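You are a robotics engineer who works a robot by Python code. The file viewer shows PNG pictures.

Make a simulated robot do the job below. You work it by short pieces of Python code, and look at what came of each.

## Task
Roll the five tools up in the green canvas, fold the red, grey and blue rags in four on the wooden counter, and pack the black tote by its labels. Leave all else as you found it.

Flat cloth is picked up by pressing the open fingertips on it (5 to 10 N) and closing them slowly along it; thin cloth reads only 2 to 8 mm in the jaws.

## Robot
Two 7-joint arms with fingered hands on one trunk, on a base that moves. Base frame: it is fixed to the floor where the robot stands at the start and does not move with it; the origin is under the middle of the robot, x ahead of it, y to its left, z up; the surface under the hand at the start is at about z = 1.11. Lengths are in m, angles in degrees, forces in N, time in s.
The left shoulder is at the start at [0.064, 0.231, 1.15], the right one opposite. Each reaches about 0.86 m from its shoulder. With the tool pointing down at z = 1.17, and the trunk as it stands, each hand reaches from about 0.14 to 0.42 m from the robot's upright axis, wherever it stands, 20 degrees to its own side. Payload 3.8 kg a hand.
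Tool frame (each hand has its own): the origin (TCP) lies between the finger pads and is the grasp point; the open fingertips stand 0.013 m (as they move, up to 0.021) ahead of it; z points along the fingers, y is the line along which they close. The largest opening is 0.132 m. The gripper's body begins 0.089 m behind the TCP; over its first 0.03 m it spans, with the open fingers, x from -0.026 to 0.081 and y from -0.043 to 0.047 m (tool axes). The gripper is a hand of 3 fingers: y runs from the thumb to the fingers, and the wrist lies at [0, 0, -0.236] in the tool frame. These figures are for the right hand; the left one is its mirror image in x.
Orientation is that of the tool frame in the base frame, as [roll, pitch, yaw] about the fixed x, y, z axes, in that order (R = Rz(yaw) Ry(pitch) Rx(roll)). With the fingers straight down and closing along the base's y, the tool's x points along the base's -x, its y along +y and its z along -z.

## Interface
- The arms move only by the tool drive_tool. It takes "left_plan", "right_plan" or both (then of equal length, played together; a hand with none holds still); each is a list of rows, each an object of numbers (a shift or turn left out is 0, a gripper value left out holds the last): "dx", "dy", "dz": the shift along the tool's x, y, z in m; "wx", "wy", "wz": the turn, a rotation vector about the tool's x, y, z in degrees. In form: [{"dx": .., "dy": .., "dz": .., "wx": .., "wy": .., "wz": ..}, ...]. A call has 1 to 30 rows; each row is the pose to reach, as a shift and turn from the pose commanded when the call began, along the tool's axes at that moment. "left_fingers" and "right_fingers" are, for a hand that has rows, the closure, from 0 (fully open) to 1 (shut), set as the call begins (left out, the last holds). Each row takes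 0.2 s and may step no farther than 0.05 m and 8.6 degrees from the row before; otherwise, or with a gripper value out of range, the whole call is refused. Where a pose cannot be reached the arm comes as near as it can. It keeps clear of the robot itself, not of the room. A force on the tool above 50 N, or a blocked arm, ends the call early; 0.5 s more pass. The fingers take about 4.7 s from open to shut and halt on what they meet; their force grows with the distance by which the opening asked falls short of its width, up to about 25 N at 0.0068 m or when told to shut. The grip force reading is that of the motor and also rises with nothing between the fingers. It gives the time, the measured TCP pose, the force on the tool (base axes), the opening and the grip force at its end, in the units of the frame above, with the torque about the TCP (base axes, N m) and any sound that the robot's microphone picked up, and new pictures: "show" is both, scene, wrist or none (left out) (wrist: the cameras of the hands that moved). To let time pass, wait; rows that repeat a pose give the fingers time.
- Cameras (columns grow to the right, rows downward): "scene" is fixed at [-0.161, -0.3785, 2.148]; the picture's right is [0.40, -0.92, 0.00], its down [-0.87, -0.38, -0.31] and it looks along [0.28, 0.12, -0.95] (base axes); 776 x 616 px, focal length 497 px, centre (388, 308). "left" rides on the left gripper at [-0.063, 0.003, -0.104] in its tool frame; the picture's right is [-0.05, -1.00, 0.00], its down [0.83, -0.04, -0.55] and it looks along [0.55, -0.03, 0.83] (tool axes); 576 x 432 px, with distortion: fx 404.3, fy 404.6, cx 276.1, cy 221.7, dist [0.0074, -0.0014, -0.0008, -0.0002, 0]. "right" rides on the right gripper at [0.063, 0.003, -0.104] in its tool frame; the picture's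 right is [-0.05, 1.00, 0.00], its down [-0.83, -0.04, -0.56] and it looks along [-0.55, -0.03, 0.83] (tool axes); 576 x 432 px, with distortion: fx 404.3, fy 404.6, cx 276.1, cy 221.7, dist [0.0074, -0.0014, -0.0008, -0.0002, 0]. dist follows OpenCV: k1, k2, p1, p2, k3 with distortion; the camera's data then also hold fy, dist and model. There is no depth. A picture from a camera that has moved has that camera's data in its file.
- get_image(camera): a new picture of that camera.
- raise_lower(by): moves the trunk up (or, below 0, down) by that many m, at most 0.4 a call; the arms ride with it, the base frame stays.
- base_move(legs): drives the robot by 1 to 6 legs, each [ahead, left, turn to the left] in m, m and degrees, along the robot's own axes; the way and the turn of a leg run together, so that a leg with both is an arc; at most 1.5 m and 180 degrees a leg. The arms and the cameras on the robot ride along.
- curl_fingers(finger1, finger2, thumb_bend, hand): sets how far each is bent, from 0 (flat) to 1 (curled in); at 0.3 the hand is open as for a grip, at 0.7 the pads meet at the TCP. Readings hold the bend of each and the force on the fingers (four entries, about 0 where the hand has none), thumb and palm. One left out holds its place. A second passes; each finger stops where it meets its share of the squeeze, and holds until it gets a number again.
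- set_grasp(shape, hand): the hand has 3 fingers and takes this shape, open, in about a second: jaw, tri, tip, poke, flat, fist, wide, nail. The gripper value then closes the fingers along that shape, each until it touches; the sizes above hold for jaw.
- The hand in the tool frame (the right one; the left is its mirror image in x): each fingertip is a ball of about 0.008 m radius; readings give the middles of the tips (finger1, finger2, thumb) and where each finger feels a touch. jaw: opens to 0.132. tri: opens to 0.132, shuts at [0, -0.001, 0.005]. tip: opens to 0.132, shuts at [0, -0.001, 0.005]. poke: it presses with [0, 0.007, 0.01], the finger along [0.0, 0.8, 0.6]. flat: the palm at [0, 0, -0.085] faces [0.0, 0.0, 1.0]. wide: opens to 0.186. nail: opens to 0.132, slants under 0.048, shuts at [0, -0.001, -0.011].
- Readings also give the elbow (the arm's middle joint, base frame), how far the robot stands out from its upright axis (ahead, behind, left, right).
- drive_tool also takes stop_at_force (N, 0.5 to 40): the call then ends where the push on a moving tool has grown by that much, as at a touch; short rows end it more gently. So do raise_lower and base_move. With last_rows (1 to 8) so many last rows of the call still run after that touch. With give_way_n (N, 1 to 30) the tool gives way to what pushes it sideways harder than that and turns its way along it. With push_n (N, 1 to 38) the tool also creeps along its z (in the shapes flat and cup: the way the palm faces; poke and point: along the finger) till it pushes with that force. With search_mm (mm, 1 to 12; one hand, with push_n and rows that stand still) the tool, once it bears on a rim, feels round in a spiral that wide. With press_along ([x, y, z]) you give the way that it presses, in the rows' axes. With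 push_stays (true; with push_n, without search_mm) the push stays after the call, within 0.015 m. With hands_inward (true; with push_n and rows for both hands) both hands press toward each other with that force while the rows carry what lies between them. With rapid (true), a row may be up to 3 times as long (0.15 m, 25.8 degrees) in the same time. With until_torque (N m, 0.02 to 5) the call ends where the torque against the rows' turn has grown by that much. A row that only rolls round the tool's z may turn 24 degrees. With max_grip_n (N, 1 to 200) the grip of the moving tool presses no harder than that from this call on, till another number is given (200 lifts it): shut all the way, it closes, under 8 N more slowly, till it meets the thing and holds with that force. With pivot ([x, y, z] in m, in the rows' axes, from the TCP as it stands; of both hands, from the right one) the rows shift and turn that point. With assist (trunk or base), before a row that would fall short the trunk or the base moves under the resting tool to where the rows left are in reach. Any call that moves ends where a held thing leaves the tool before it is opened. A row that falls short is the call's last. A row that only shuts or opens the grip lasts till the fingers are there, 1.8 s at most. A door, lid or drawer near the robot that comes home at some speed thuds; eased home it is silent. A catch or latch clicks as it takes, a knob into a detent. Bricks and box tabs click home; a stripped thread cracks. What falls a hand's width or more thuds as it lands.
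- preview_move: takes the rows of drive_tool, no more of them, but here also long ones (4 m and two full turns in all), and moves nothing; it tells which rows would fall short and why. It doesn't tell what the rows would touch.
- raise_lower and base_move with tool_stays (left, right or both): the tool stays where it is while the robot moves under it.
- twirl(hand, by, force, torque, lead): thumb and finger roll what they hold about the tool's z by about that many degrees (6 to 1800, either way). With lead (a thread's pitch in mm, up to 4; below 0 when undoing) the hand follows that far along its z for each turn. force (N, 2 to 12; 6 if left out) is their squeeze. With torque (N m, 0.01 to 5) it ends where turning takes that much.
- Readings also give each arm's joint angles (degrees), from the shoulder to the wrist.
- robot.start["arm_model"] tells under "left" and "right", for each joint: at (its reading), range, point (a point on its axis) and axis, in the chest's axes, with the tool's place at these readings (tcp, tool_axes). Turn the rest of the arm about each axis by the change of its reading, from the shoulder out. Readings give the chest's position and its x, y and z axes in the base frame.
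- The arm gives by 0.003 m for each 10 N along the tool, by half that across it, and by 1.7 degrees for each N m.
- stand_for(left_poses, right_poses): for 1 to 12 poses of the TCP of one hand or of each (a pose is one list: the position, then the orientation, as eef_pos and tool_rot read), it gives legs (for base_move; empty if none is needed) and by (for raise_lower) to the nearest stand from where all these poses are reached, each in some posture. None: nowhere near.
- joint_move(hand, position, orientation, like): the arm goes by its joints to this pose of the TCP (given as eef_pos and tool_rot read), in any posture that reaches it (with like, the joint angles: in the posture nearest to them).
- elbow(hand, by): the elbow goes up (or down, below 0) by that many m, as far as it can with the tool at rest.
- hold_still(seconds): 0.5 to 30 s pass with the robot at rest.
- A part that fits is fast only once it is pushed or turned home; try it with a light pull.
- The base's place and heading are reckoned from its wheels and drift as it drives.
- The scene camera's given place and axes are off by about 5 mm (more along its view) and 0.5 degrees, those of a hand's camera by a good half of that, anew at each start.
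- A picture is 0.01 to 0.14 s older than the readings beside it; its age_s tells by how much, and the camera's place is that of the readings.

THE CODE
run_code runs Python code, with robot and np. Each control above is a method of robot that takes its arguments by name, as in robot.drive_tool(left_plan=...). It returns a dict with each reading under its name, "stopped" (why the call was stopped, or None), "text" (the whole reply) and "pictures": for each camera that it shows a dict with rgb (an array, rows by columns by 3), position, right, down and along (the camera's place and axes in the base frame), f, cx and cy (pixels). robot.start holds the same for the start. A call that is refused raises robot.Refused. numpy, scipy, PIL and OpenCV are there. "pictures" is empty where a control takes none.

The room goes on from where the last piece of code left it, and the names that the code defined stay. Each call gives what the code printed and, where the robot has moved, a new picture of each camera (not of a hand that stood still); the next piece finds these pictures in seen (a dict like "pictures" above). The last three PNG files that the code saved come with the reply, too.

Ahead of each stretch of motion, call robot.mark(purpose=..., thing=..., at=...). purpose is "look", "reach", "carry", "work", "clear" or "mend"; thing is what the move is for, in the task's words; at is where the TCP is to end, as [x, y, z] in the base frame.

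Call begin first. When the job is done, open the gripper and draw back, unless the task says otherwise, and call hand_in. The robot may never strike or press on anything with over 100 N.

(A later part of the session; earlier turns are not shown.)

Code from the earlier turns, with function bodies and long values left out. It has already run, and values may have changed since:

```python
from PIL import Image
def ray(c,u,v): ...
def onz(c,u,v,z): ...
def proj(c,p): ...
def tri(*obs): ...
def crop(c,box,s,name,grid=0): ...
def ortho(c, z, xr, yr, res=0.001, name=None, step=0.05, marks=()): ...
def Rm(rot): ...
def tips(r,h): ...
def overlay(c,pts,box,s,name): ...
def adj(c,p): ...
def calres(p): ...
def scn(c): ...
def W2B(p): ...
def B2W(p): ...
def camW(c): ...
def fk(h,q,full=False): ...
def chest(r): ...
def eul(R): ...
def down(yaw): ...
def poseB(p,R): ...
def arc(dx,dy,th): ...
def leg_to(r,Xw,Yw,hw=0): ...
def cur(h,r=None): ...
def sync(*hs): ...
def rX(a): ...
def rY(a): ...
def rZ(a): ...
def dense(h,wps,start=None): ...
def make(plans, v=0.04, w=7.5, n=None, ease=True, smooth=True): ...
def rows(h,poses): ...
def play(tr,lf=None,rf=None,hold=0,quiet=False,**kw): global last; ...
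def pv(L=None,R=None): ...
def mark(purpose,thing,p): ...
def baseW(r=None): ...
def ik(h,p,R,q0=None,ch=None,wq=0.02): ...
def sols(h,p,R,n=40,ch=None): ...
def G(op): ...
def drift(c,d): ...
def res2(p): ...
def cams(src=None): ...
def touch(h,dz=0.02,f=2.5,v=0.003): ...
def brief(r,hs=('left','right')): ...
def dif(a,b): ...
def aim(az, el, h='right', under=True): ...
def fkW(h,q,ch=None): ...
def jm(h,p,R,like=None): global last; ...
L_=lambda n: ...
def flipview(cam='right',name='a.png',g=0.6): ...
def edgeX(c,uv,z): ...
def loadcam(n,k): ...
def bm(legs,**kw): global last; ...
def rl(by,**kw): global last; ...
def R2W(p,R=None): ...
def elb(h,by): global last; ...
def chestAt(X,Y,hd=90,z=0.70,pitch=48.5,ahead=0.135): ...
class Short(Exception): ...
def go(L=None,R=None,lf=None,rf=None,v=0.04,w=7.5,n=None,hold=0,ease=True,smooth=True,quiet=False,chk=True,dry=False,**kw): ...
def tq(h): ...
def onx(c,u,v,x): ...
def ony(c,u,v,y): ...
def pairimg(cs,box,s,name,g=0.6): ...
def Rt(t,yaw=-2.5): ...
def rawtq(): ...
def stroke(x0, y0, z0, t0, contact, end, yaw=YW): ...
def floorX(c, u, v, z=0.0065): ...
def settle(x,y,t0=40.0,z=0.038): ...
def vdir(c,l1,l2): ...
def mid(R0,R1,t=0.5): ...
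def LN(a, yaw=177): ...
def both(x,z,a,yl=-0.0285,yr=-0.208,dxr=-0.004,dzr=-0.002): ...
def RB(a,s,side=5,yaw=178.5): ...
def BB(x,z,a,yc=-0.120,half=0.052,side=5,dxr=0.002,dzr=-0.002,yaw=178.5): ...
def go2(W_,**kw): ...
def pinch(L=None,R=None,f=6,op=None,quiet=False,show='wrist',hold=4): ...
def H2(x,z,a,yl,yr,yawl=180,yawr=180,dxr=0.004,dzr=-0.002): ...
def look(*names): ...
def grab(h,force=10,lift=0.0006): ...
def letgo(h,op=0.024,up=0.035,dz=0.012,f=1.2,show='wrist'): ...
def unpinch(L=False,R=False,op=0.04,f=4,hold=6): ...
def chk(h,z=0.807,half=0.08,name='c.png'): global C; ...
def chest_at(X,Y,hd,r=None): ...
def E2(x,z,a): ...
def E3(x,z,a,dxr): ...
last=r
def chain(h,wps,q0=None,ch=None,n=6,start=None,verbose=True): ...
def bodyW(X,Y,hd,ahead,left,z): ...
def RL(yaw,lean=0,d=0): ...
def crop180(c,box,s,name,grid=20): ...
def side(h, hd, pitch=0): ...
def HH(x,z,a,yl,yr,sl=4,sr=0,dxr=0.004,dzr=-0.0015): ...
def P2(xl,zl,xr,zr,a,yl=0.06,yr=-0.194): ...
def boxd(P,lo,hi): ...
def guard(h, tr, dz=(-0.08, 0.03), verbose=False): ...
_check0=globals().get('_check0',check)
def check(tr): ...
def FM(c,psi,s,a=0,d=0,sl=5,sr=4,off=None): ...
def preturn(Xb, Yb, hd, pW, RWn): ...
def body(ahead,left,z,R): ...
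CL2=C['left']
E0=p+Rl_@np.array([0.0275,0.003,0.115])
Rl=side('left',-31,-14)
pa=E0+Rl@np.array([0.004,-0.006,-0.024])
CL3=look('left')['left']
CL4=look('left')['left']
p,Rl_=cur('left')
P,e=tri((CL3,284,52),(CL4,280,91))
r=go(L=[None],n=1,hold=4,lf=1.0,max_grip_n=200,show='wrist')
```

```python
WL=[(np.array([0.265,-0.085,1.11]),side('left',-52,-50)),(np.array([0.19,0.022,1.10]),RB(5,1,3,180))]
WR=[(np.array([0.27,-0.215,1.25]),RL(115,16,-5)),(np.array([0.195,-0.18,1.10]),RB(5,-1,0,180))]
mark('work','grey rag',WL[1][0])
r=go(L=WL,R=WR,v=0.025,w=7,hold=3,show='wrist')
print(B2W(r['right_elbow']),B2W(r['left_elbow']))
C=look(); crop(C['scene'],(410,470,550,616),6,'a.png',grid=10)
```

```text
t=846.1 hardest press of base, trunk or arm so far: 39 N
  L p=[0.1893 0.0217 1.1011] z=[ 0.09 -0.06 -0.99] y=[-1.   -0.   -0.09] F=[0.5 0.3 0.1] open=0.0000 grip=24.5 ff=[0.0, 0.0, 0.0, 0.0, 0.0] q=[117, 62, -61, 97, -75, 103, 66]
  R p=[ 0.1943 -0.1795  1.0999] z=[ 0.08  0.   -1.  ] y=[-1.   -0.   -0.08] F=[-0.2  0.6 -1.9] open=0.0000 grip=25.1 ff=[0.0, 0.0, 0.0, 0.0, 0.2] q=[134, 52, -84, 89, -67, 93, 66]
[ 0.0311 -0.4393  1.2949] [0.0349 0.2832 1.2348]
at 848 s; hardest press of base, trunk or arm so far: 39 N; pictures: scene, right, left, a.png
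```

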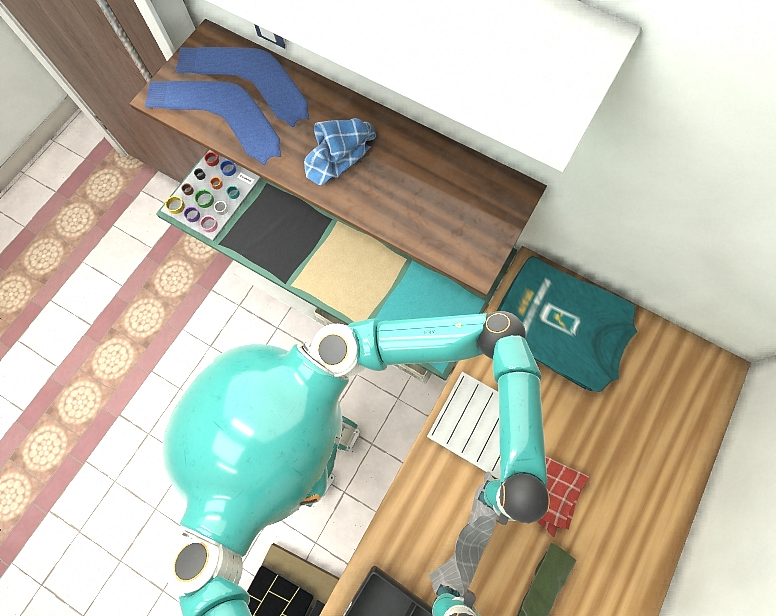

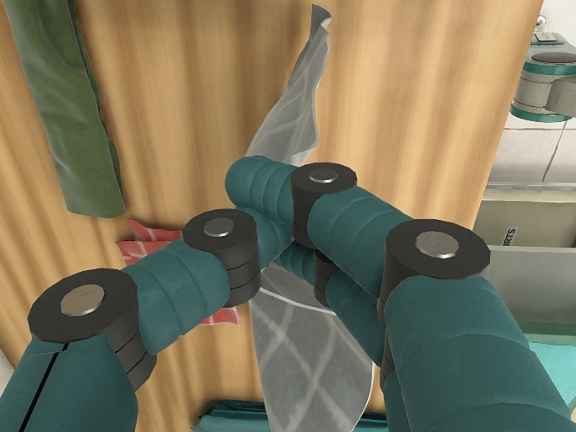

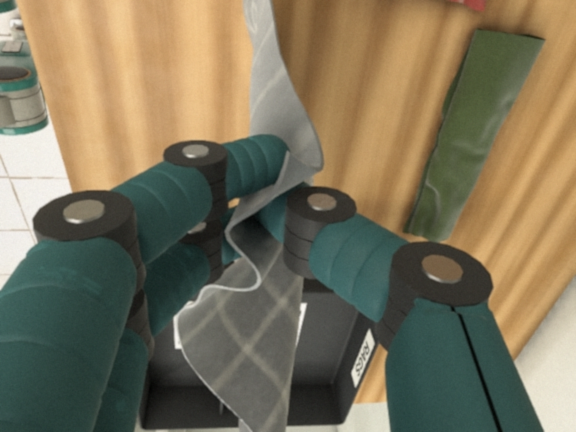

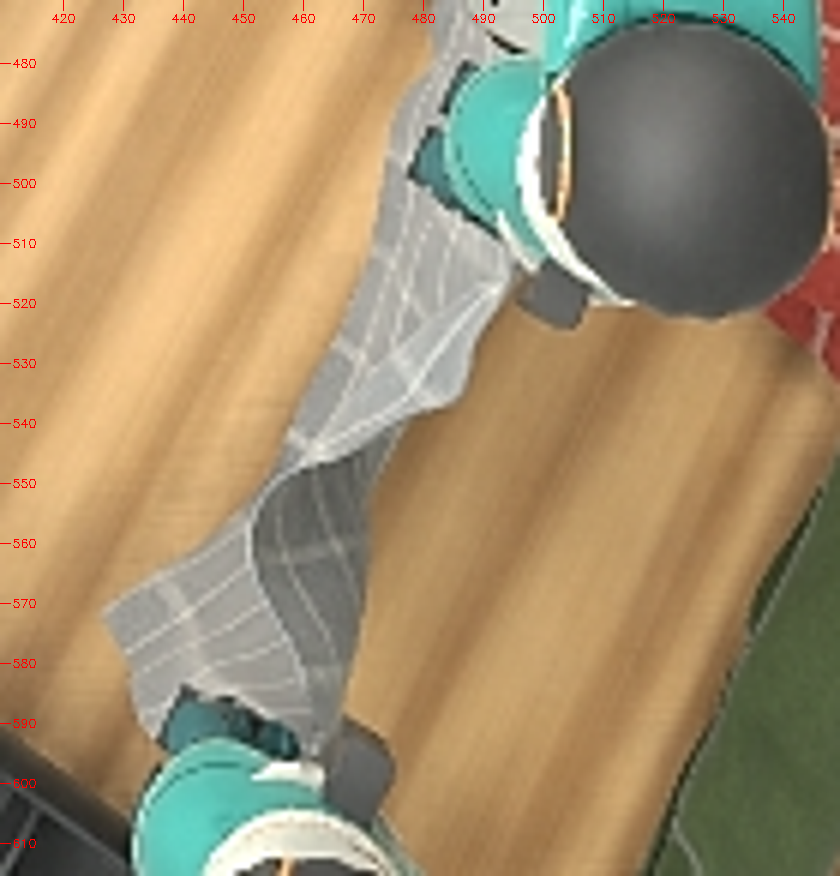

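```python
r=go(L=[(np.array([0.14,0.028,1.10]),RB(0,1,3,180))],R=[(np.array([0.146,-0.191,1.10]),RB(0,-1,0,180))],v=0.008,stop_at_force=1.5,hold=2,show='wrist')
C=look(); crop(C['scene'],(390,450,540,616),6,'a.png',grid=10)
```

```text
t=851.2 hardest press of base, trunk or arm so far: 39 N
  L p=[0.1393 0.0274 1.1009] z=[ 0.   -0.05 -1.  ] y=[-1.  0. -0.] F=[0.6 0.2 0.2] open=0.0000 grip=24.4 ff=[0.1, 0.0, 0.1, 0.1, 0.0] q=[120, 66, -64, 104, -66, 102, 71]
  R p=[ 0.1452 -0.1908  1.1   ] z=[ 0. -0. -1.] y=[-1.  0. -0.] F=[ 0.5  0.7 -1.7] open=0.0000 grip=25.2 ff=[0.0, 0.1, 0.0, 0.1, 0.0] q=[134, 56, -82, 97, -62, 95, 71]
at 852 s; hardest press of base, trunk or arm so far: 39 N; pictures: scene, right, left, a.png
```

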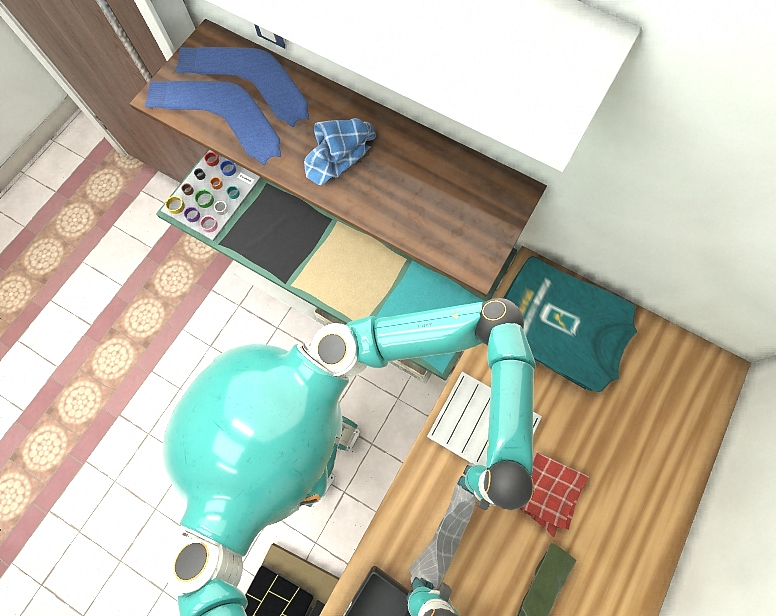

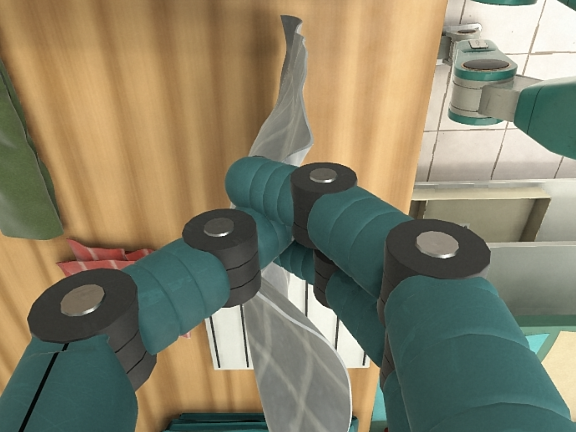

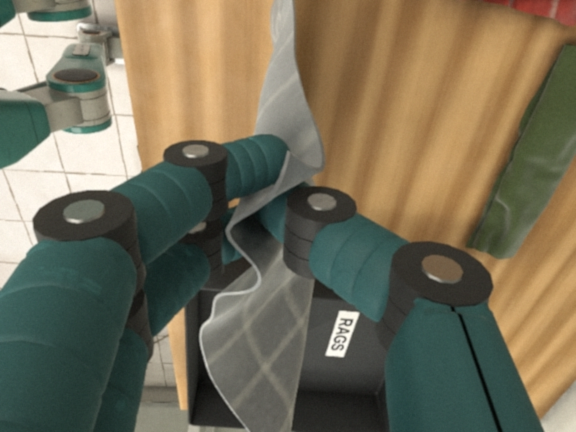

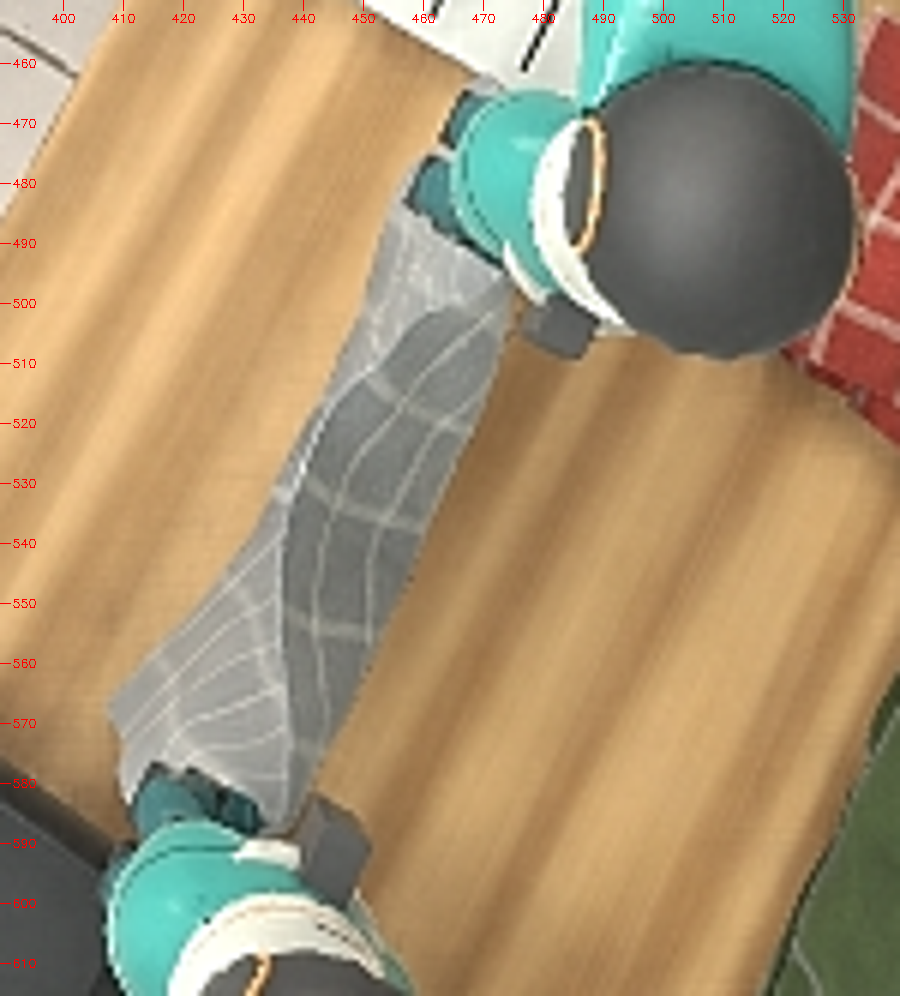

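```python
r=go(L=[(np.array([0.09,0.026,1.105]),RB(0,1,3,180))],R=[(np.array([0.096,-0.212,1.105]),RB(0,-1,0,180))],v=0.008,stop_at_force=1.5,hold=2,show='wrist')
C=look(); crop(C['scene'],(370,440,520,616),5.5,'a.png',grid=10)
```

```text
t=855.2 hardest press of base, trunk or arm so far: 39 N
  L p=[0.0906 0.0262 1.1049] z=[ 0.   -0.05 -1.  ] y=[-1.  0. -0.] F=[0.6 0.3 0.3] open=0.0000 grip=24.5 ff=[0.0, 0.0, 0.0, 0.0, 0.0] q=[121, 69, -61, 114, -62, 101, 78]
  R p=[ 0.0964 -0.212   1.1047] z=[ 0. -0. -1.] y=[-1.  0. -0.] F=[ 0.2  0.6 -1.9] open=0.0000 grip=24.9 ff=[0.0, 0.0, 0.0, 0.0, 0.0] q=[136, 63, -81, 109, -58, 94, 76]
at 857 s; hardest press of base, trunk or arm so far: 39 N; pictures: scene, right, left, a.png
```

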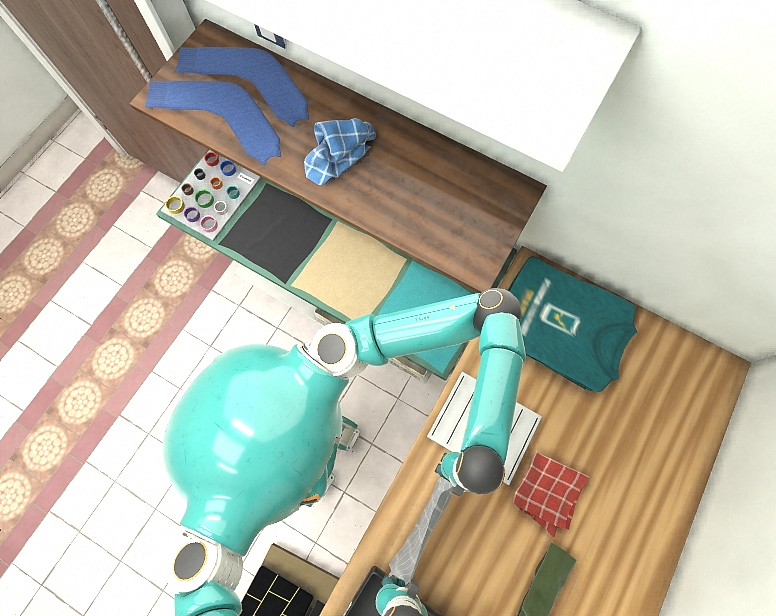

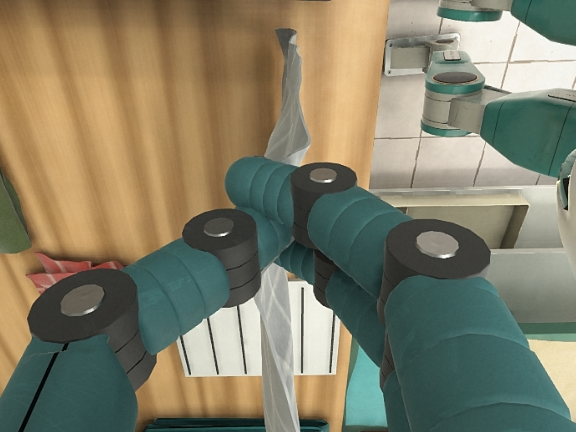

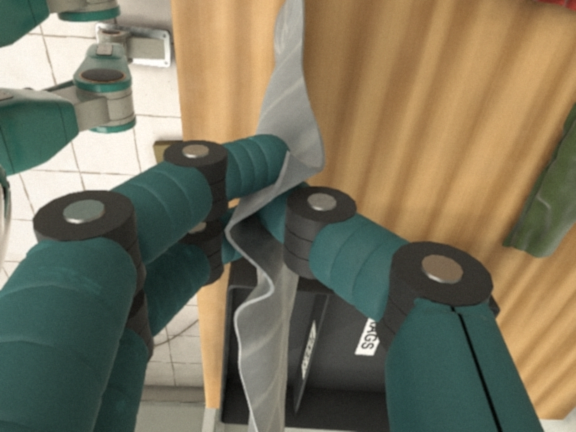

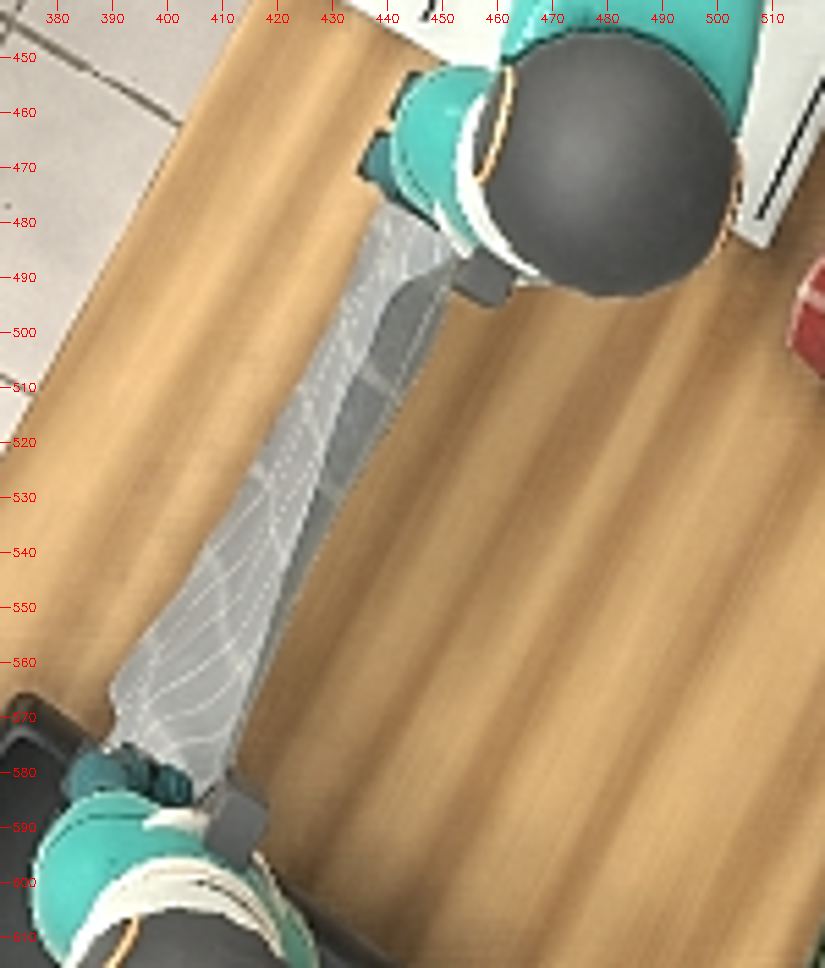

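```python
def P3(xl,zl,xr,zr,a,yl=0.026,yr=-0.212,sl=0): return (np.array([xl,yl,zl]),RB(a,1,sl,180)),(np.array([xr,yr,zr]),RB(a,-1,0,180))
mark('work','grey rag',[0.10,0.03,0.825])
r=go2([P3(0.025,1.095,0.031,1.12,-5,sl=3)],v=0.02,hold=1,quiet=True)
W_=[P3(0.06,1.058,0.066,1.083,-5,sl=2),P3(0.19,0.94,0.20,0.96,-4),P3(0.25,0.912,0.275,0.925,-3)]
r=go2(W_,v=0.02,hold=1,show='wrist'); print(B2W(r['left_elbow']))
C=look(); ortho(C['scene'],0.802,(0.0,0.35),(-0.28,0.12),0.0005,'a.png',step=0.02)
```

```text
t=862.8 hardest press of base, trunk or arm so far: 39 N
  L p=[0.2493 0.0259 0.9116] z=[-0.06 -0.   -1.  ] y=[-1.   -0.    0.06] F=[0.3 0.1 0.4] open=0.0000 grip=24.8 ff=[0.0, 0.1, 0.0, 0.0, 0.1] q=[104, 51, -74, 83, -84, 91, 55]
  R p=[ 0.2748 -0.2121  0.9257] z=[-0.05 -0.   -1.  ] y=[-1.   -0.    0.05] F=[-0.3  0.8 -1.8] open=0.0000 grip=24.8 ff=[0.1, 0.0, 0.1, 0.0, 0.0] q=[116, 44, -90, 71, -73, 84, 49]
[0.0668 0.2515 1.1521]
at 863 s; hardest press of base, trunk or arm so far: 39 N; pictures: scene, right, left, a.png
```

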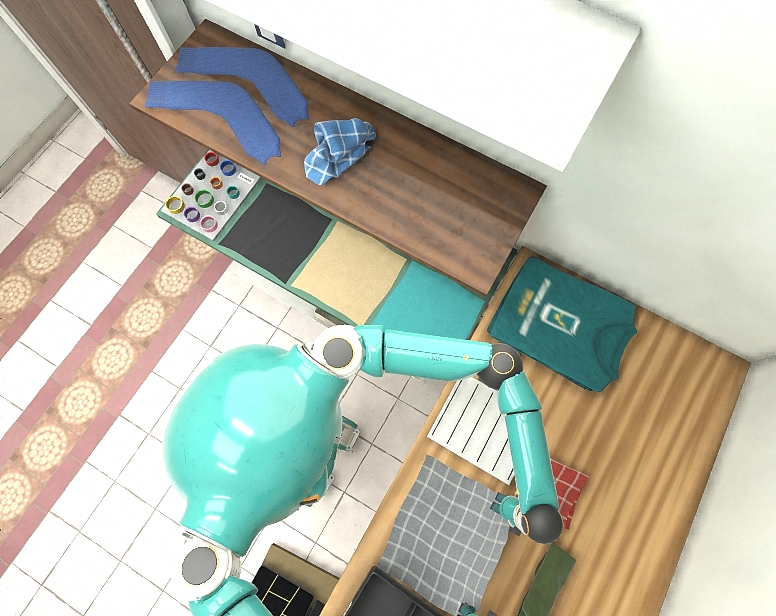

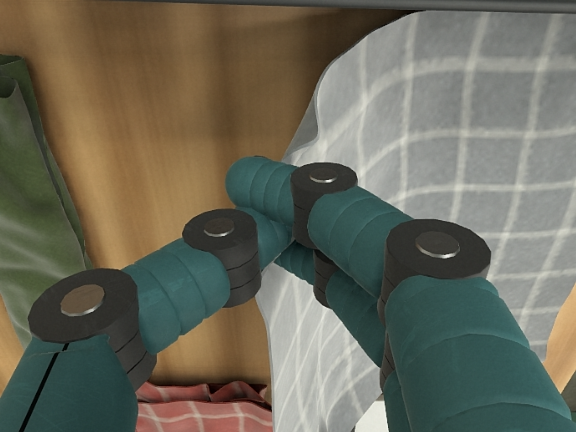

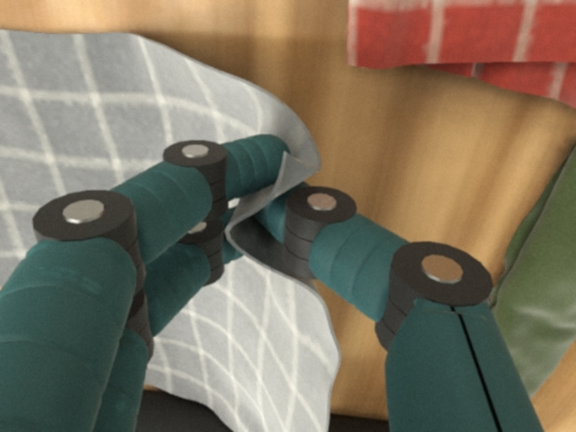

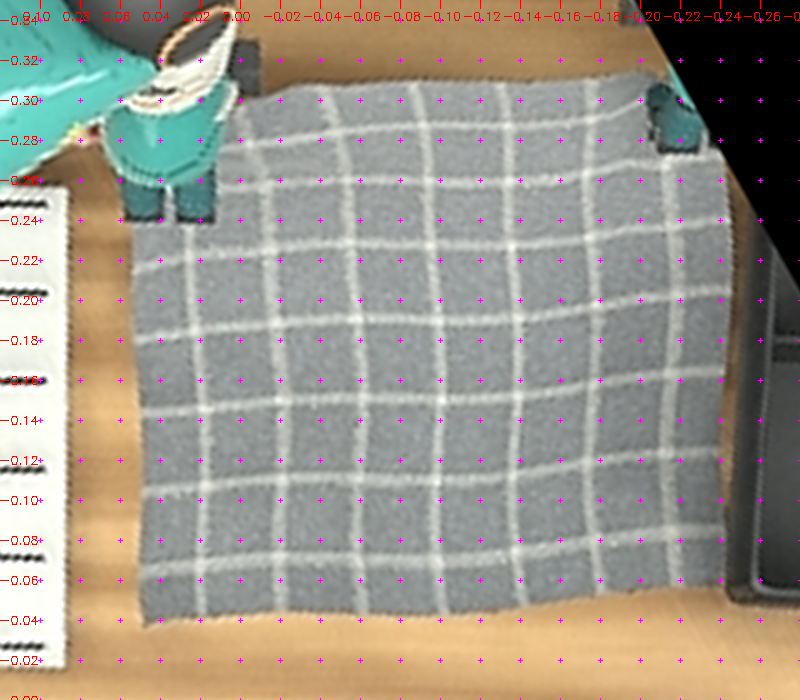

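```python
print('tote rim (right cam)',onz(C['right'],570,12,0.875).round(3),onz(C['right'],300,6,0.875).round(3))
print('rag right edge (right cam)',onz(C['right'],570,15,0.802).round(3),onz(C['right'],420,12,0.802).round(3))
print('stripe cross right cam',onz(C['right'],537,67,0.802).round(3),onz(C['right'],470,63,0.802).round(3))
print('stripe cross left cam',onz(C['left'],96,97,0.802).round(3),onz(C['left'],22,95,0.802).round(3))
W_=[P3(0.19,0.905,0.20,0.92,0,0.028),P3(0.13,0.872,0.135,0.88,4,0.03,-0.213),P3(0.09,0.843,0.095,0.846,6,0.032,-0.213),P3(0.072,0.826,0.076,0.825,6,0.032,-0.213)]
tr=make({'left':[w[0] for w in W_],'right':[w[1] for w in W_]},0.02); guard('left',tr['left'],verbose=True); _check0(tr)
```

```text
tote rim (right cam) [ 0.167 -0.252  0.875] [ 0.262 -0.259  0.875]
rag right edge (right cam) [ 0.115 -0.239  0.802] [ 0.194 -0.245  0.802]
stripe cross right cam [ 0.124 -0.214  0.802] [ 0.162 -0.219  0.802]
stripe cross left cam [0.147 0.018 0.802] [0.106 0.016 0.802]
GUARD left {'wall shelf': (0.03, 12, array([0.02, 0.32, 1.12]))}
at 863 s; hardest press of base, trunk or arm so far: 39 N; pictures: scene
```

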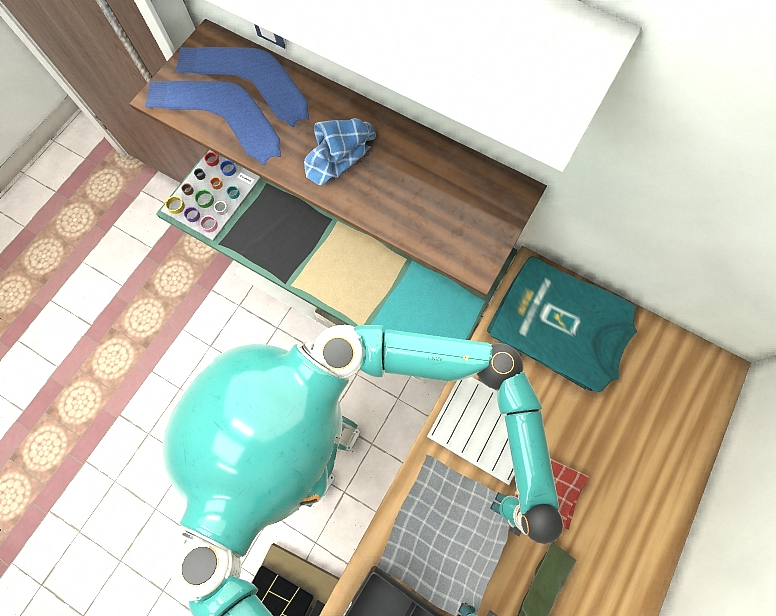

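```python
def P4(xl,zl,xr,zr,a,yl,yr,sr=0): return (np.array([xl,yl,zl]),RB(a,1,0,180)),(np.array([xr,yr,zr]),RB(a,-1,sr,180))
W_=[P4(0.19,0.905,0.20,0.92,0,0.027,-0.213),P4(0.13,0.872,0.135,0.88,3,0.028,-0.214,-4),P4(0.09,0.843,0.092,0.846,4,0.029,-0.215,-7),P4(0.070,0.825,0.072,0.824,4,0.029,-0.215,-7)]
r=go2(W_,v=0.02,hold=1,show='wrist'); print(B2W(r['left_elbow']))
C=look(); ortho(C['scene'],0.804,(0.0,0.30),(-0.28,0.12),0.0005,'a.png',step=0.02)
```

```text
t=866.4 hardest press of base, trunk or arm so far: 39 N
  L p=[0.0692 0.0289 0.8248] z=[ 0.07 -0.   -1.  ] y=[-1.   -0.   -0.07] F=[ 0.4 -0.4  0.6] open=0.0000 grip=24.9 ff=[0.1, 0.0, 0.0, 0.0, 0.1] q=[93, 63, -80, 131, -104, 80, 91]
  R p=[ 0.0719 -0.215   0.8241] z=[ 0.07 -0.12 -0.99] y=[-1.   -0.   -0.07] F=[-0.   1.2 -1.5] open=0.0000 grip=24.4 ff=[0.0, 0.0, 0.1, 0.1, 0.1] q=[114, 50, -100, 124, -97, 73, 99]
[0.0273 0.3215 1.118 ]
at 866 s; hardest press of base, trunk or arm so far: 39 N; pictures: scene, right, left, a.png
```

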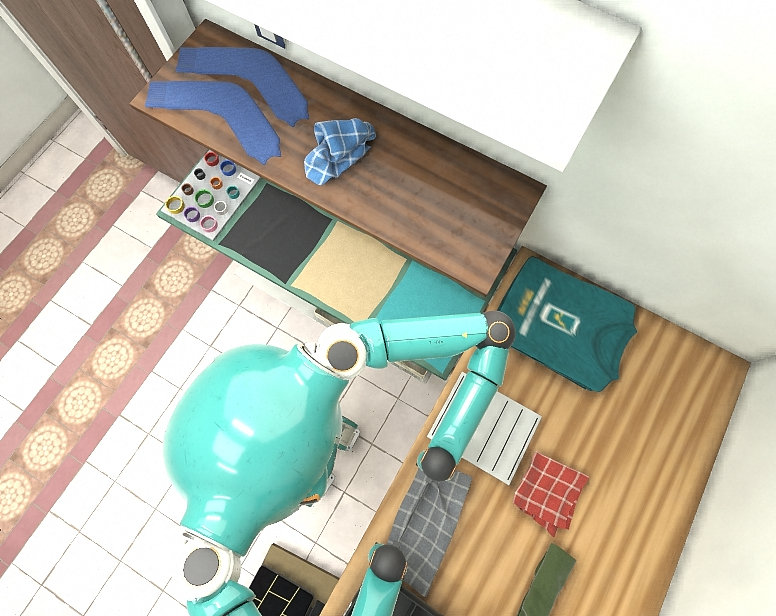

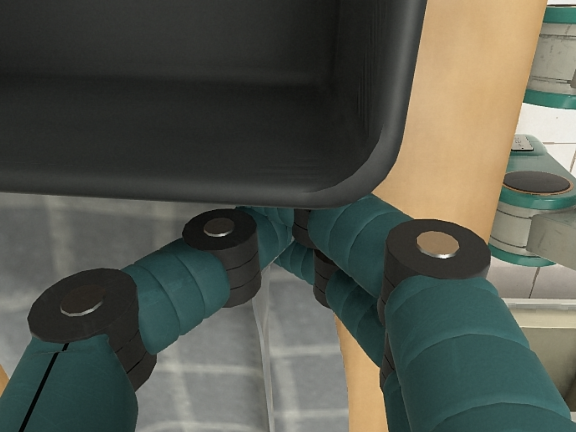

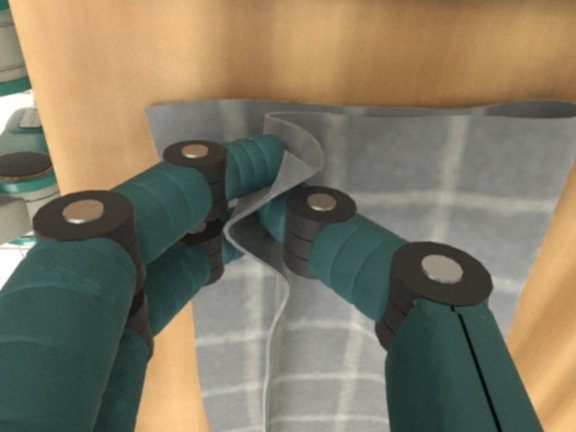

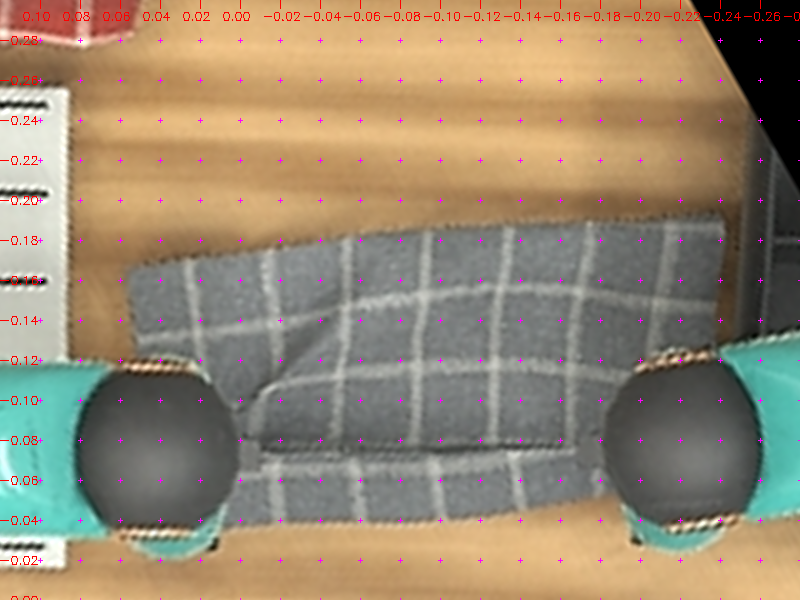

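```python
mark('clear','grey rag',[0.16,-0.03,0.91])
r=go(L=[None],R=[None],n=1,hold=4,lf=G(0.05),rf=G(0.05),show='wrist')
a=np.hstack([r['pictures']['left']['rgb'],r['pictures']['right']['rgb']]); Image.fromarray(a).save('c.png')
WL=[np.array([0.070,0.028,0.855]),(np.array([0.17,-0.02,0.915]),RL(135,0))]
WR=[np.array([0.070,-0.208,0.858]),(np.array([0.08,-0.165,0.915]),RL(150,0))]
r=go(L=WL,R=WR,v=0.02,show='wrist'); print(B2W(r['left_elbow']))
C=look()
A=ortho(C['left'],0.804,(0.0,0.24),(-0.27,0.09),0.0005,'a.png',step=0.02)
B=ortho(C['right'],0.804,(0.0,0.24),(-0.27,0.09),0.0005,'b.png',step=0.02)
```

```text
t=868.2 hardest press of base, trunk or arm so far: 39 N
  L p=[0.0693 0.0289 0.825 ] z=[ 0.07  0.   -1.  ] y=[-1.   -0.   -0.07] F=[0.4 0.3 0.4] open=0.0498 grip=0.1 ff=[0.0, 0.0, 0.1, 0.1, 0.0] q=[93, 63, -80, 131, -104, 80, 91]
  R p=[ 0.0723 -0.2152  0.8243] z=[ 0.07 -0.12 -0.99] y=[-1.    0.   -0.07] F=[ 0.1  0.5 -1.4] open=0.0505 grip=0.0 ff=[0.1, 0.0, 0.1, 0.1, 0.0] q=[114, 50, -100, 125, -98, 73, 99]
t=870.7 hardest press of base, trunk or arm so far: 39 N
  L p=[ 0.1692 -0.0206  0.9145] z=[-0. -0. -1.] y=[-0.7   0.71  0.  ] F=[0.2 0.2 0.3] open=0.0498 grip=0.0 ff=[0.0, 0.0, 0.0, 0.0, 0.0] q=[105, 53, -75, 104, -86, 88, 29]
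  R p=[ 0.0799 -0.1655  0.9149] z=[-0.  0. -1.] y=[-0.86  0.5   0.  ] F=[ 0.2  0.8 -1.6] open=0.0505 grip=0.1 ff=[0.1, 0.0, 0.1, 0.0, 0.1] q=[121, 52, -91, 120, -79, 74, 120]
[0.063  0.2582 1.1611]
at 871 s; hardest press of base, trunk or arm so far: 39 N; pictures: scene, right, left, c.png, a.png, b.png
```

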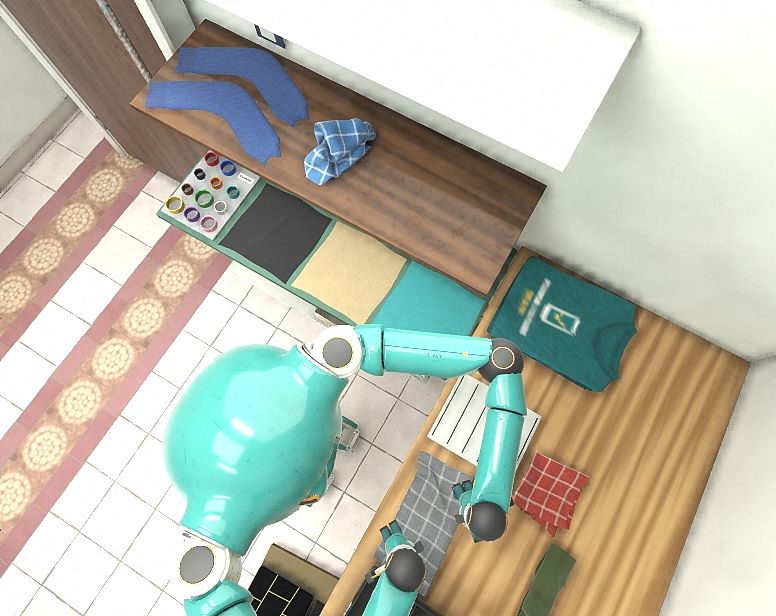

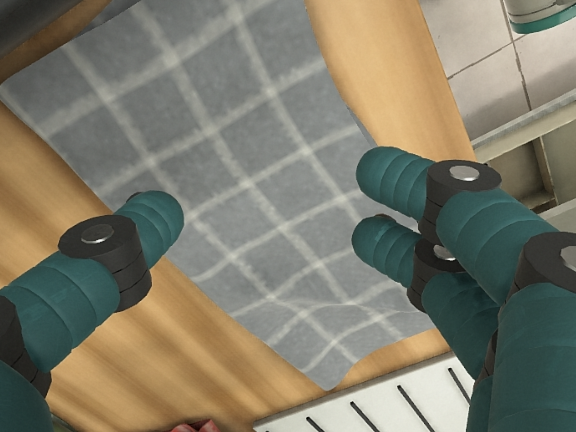

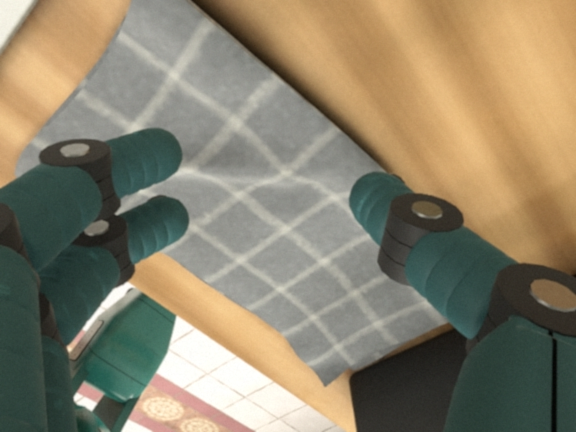

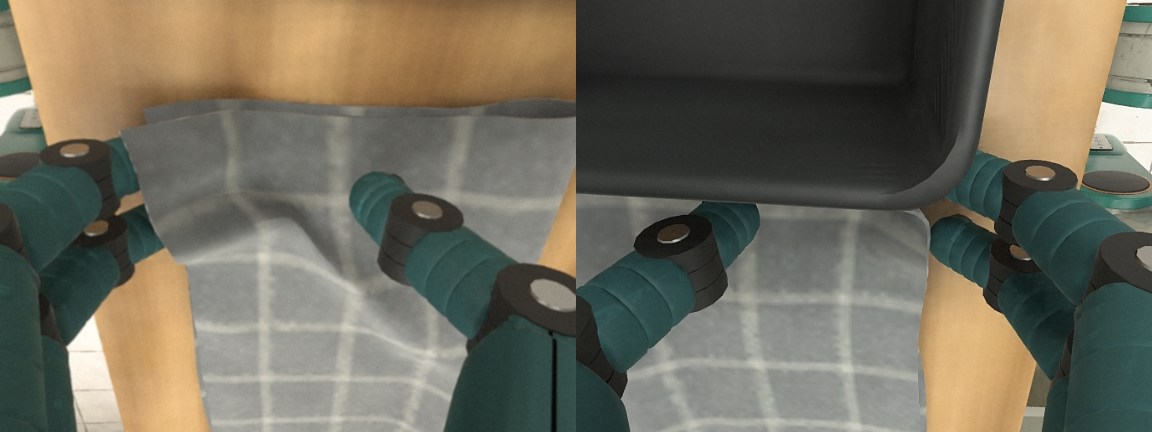

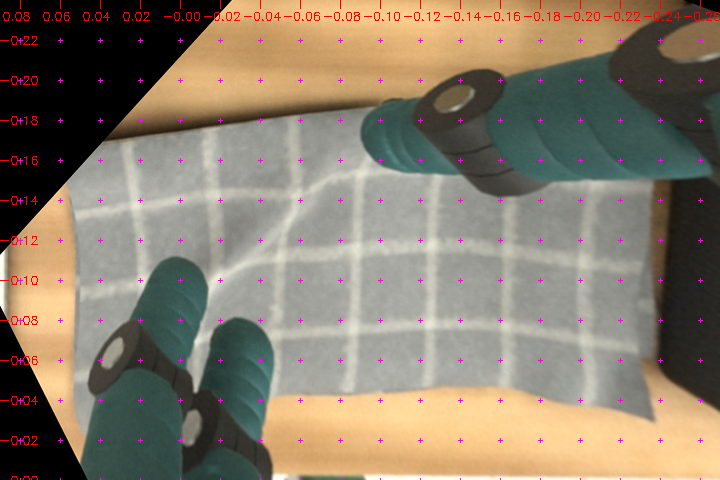

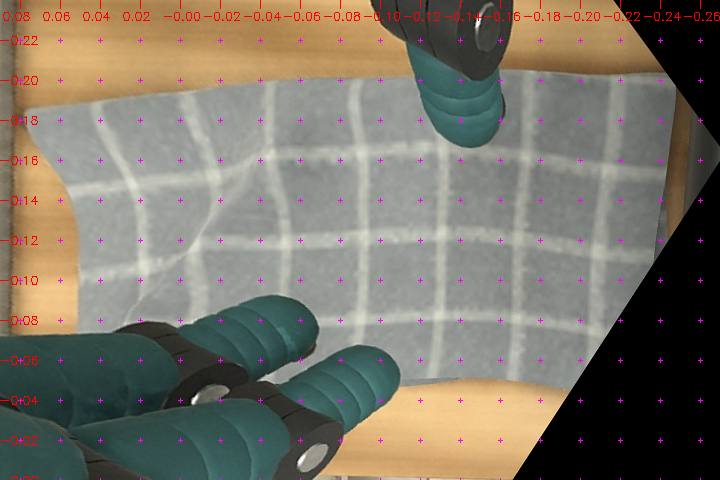

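```python
RLf=RL(91,-5)
for yaw in (92,98,104):
    RRn=RL(yaw,4); print(yaw)
    go(L=[(np.array([0.166,-0.09,0.865]),RLf),(np.array([0.165,-0.093,0.817]),RLf),np.array([0.165,-0.093,0.90])],R=[(np.array([0.075,-0.10,0.865]),RRn),(np.array([0.076,-0.096,0.816]),RRn),np.array([0.076,-0.096,0.90])],v=0.025,w=7,dry=True)
```

```text
92
dry True 15
98
dry True 14
104
dry True 14
at 871 s; hardest press of base, trunk or arm so far: 39 N; pictures: scene
```

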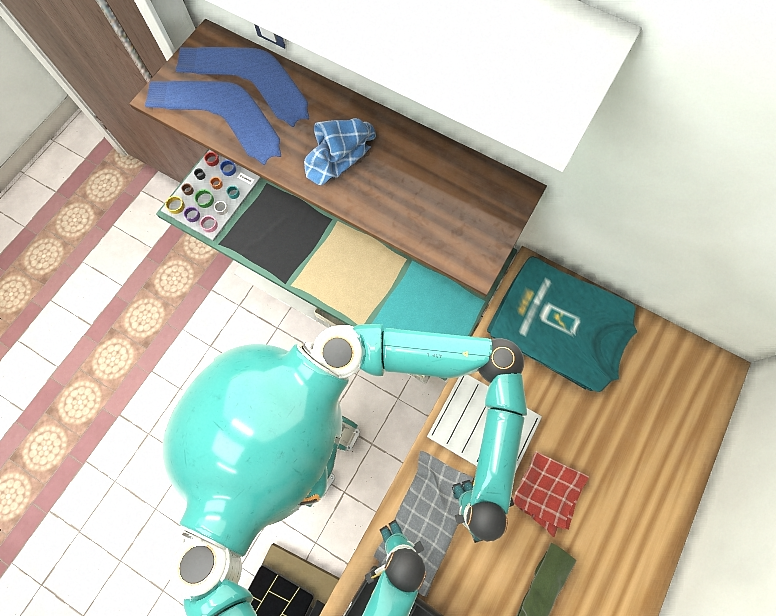

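```python
mark('reach','grey rag',[0.165,-0.093,0.816])
RRn=RL(94,4)
r=go(L=[(np.array([0.166,-0.09,0.865]),RLf),(np.array([0.165,-0.093,0.818]),RLf)],R=[(np.array([0.075,-0.10,0.865]),RRn),(np.array([0.076,-0.0975,0.817]),RRn)],v=0.025,w=7,show='wrist')
print(B2W(r['left_elbow']),B2W(r['right_elbow']))
chk('right',0.804,0.07,'b.png')
if not r['bad']:
    mark('work','grey rag',[0.165,-0.093,0.85])
    r=pinch(True,True,f=7,hold=6)
    r=go(L=[np.array([0.163,-0.093,0.85])],R=[np.array([0.077,-0.0975,0.849])],v=0.012,hold=1,show='wrist')
    print(last['left_fingertips'],last['right_fingertips'])
```

```text
t=873.7 hardest press of base, trunk or arm so far: 39 N
  L p=[ 0.1647 -0.093   0.8172] z=[-0.09  0.   -1.  ] y=[-0.02  1.    0.  ] F=[0.6 0.1 0.5] open=0.0498 grip=0.0 ff=[0.0, 0.0, 0.0, 0.1, 0.1] q=[100, 37, -80, 90, -90, 82, -14]
  R p=[ 0.0765 -0.0979  0.8169] z=[ 0.07 -0.   -1.  ] y=[-0.07  1.   -0.01] F=[ 0.   0.5 -1.5] open=0.0505 grip=0.1 ff=[0.0, 0.0, 0.0, 0.0, 0.0] q=[151, 13, -138, 111, -54, 22, 172]
[0.0849 0.1843 1.1022] [ 0.0072 -0.2228  1.3191]
[array([ 0.0631, -0.0658,  0.8113]), array([ 0.0869, -0.0639,  0.8126]), array([ 0.0801, -0.1316,  0.8125])]
pressed {'left': np.float64(0.8141), 'right': np.float64(0.8142)} {'left': 7.2, 'right': 7.5}
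t=879.5 hardest press of base, trunk or arm so far: 39 N
  L p=[ 0.1633 -0.0926  0.8146] z=[-0.09  0.   -1.  ] y=[-0.02  1.    0.  ] F=[-1.4  1.3  6.8] open=0.0045 grip=24.8 ff=[0.0, 0.1, 0.1, 0.0, 0.0] q=[99, 37, -80, 91, -91, 82, -14]
  R p=[ 0.0775 -0.0971  0.8139] z=[ 0.08  0.   -1.  ] y=[-0.07  1.   -0.  ] F=[1.1 1.  7.1] open=0.0027 grip=24.8 ff=[0.0, 0.1, 0.0, 0.0, 0.0] q=[151, 12, -138, 111, -54, 21, 172]
t=881.0 hardest press of base, trunk or arm so far: 39 N
  L p=[ 0.1639 -0.0935  0.849 ] z=[-0.09  0.   -1.  ] y=[-0.02  1.    0.  ] F=[-1.9  0.3  0.1] open=0.0040 grip=24.9 ff=[0.0, 0.0, 0.0, 0.1, 0.0] q=[102, 38, -78, 92, -88, 85, -13]
  R p=[ 0.0765 -0.0983  0.8475] z=[ 0.07 -0.   -1.  ] y=[-0.07  1.   -0.01] F=[ 2.6  0.6 -1.6] open=0.0018 grip=24.5 ff=[0.0, 0.1, 0.0, 0.0, 0.0] q=[154, 17, -135, 113, -52, 26, 169]
[[-0.0114, 0.0064, 0.0042], [0.0123, 0.0061, 0.0042], [0.0003, -0.0102, 0.002]] [[0.012, 0.0121, 0.0023], [-0.0117, 0.0072, 0.0065], [0.0, -0.0027, 0.0018]]
at 881 s; hardest press of base, trunk or arm so far: 39 N; pictures: scene, right, left, b.png
```

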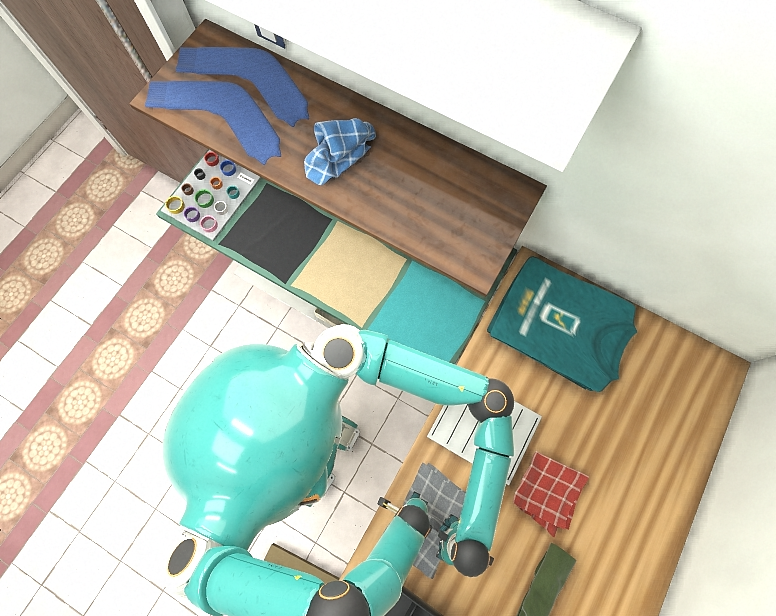

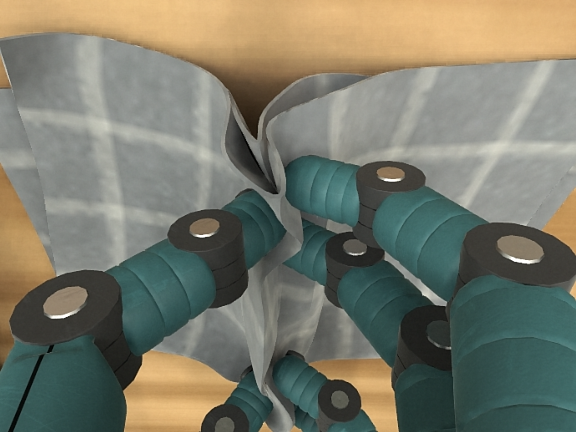

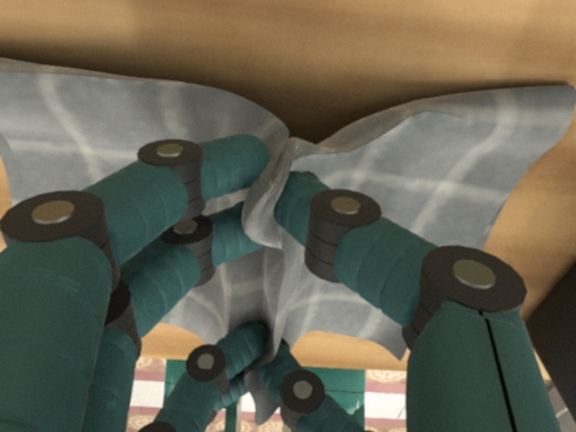

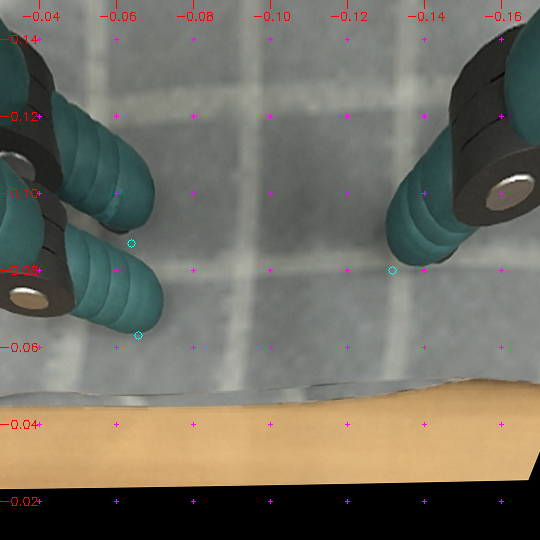

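```python
s=0.0445; o1=np.array([0.002,-0.002,-0.001]); of=np.array([0.003,0.001,-0.001])
mark('work','grey rag',[0.245,-0.045,0.83])
W_=[FM([0.119,-0.095,0.90],93,s,off=o1),FM([0.135,-0.095,0.962],105,s,off=o1),FM([0.25,-0.095,0.975],150,s,8,0,off=of),FM([0.358,-0.095,0.958],180,s,16,0,off=of)]
r=go2(W_,v=0.025,w=6.5,hold=2,show='wrist')
print(B2W(r['left_elbow']),B2W(r['right_elbow']))
```

```text
t=885.6 hardest press of base, trunk or arm so far: 39 N
  L p=[ 0.3593 -0.0513  0.9566] z=[ 0.28 -0.09 -0.96] y=[-0.96 -0.   -0.28] F=[ 0.3 -0.2  0.3] open=0.0035 grip=24.9 ff=[0.0, 0.0, 0.1, 0.0, 0.1] q=[111, 40, -75, 67, -94, 78, 52]
  R p=[ 0.3595 -0.1394  0.9554] z=[ 0.28  0.07 -0.96] y=[-0.96  0.   -0.28] F=[ 0.2  0.9 -1.7] open=0.0015 grip=24.6 ff=[0.0, 0.1, 0.1, 0.0, 0.0] q=[128, 33, -109, 61, -66, 62, 48]
[0.085  0.1834 1.1699] [ 0.0703 -0.346   1.2409]
at 886 s; hardest press of base, trunk or arm so far: 39 N; pictures: scene, right, left
```

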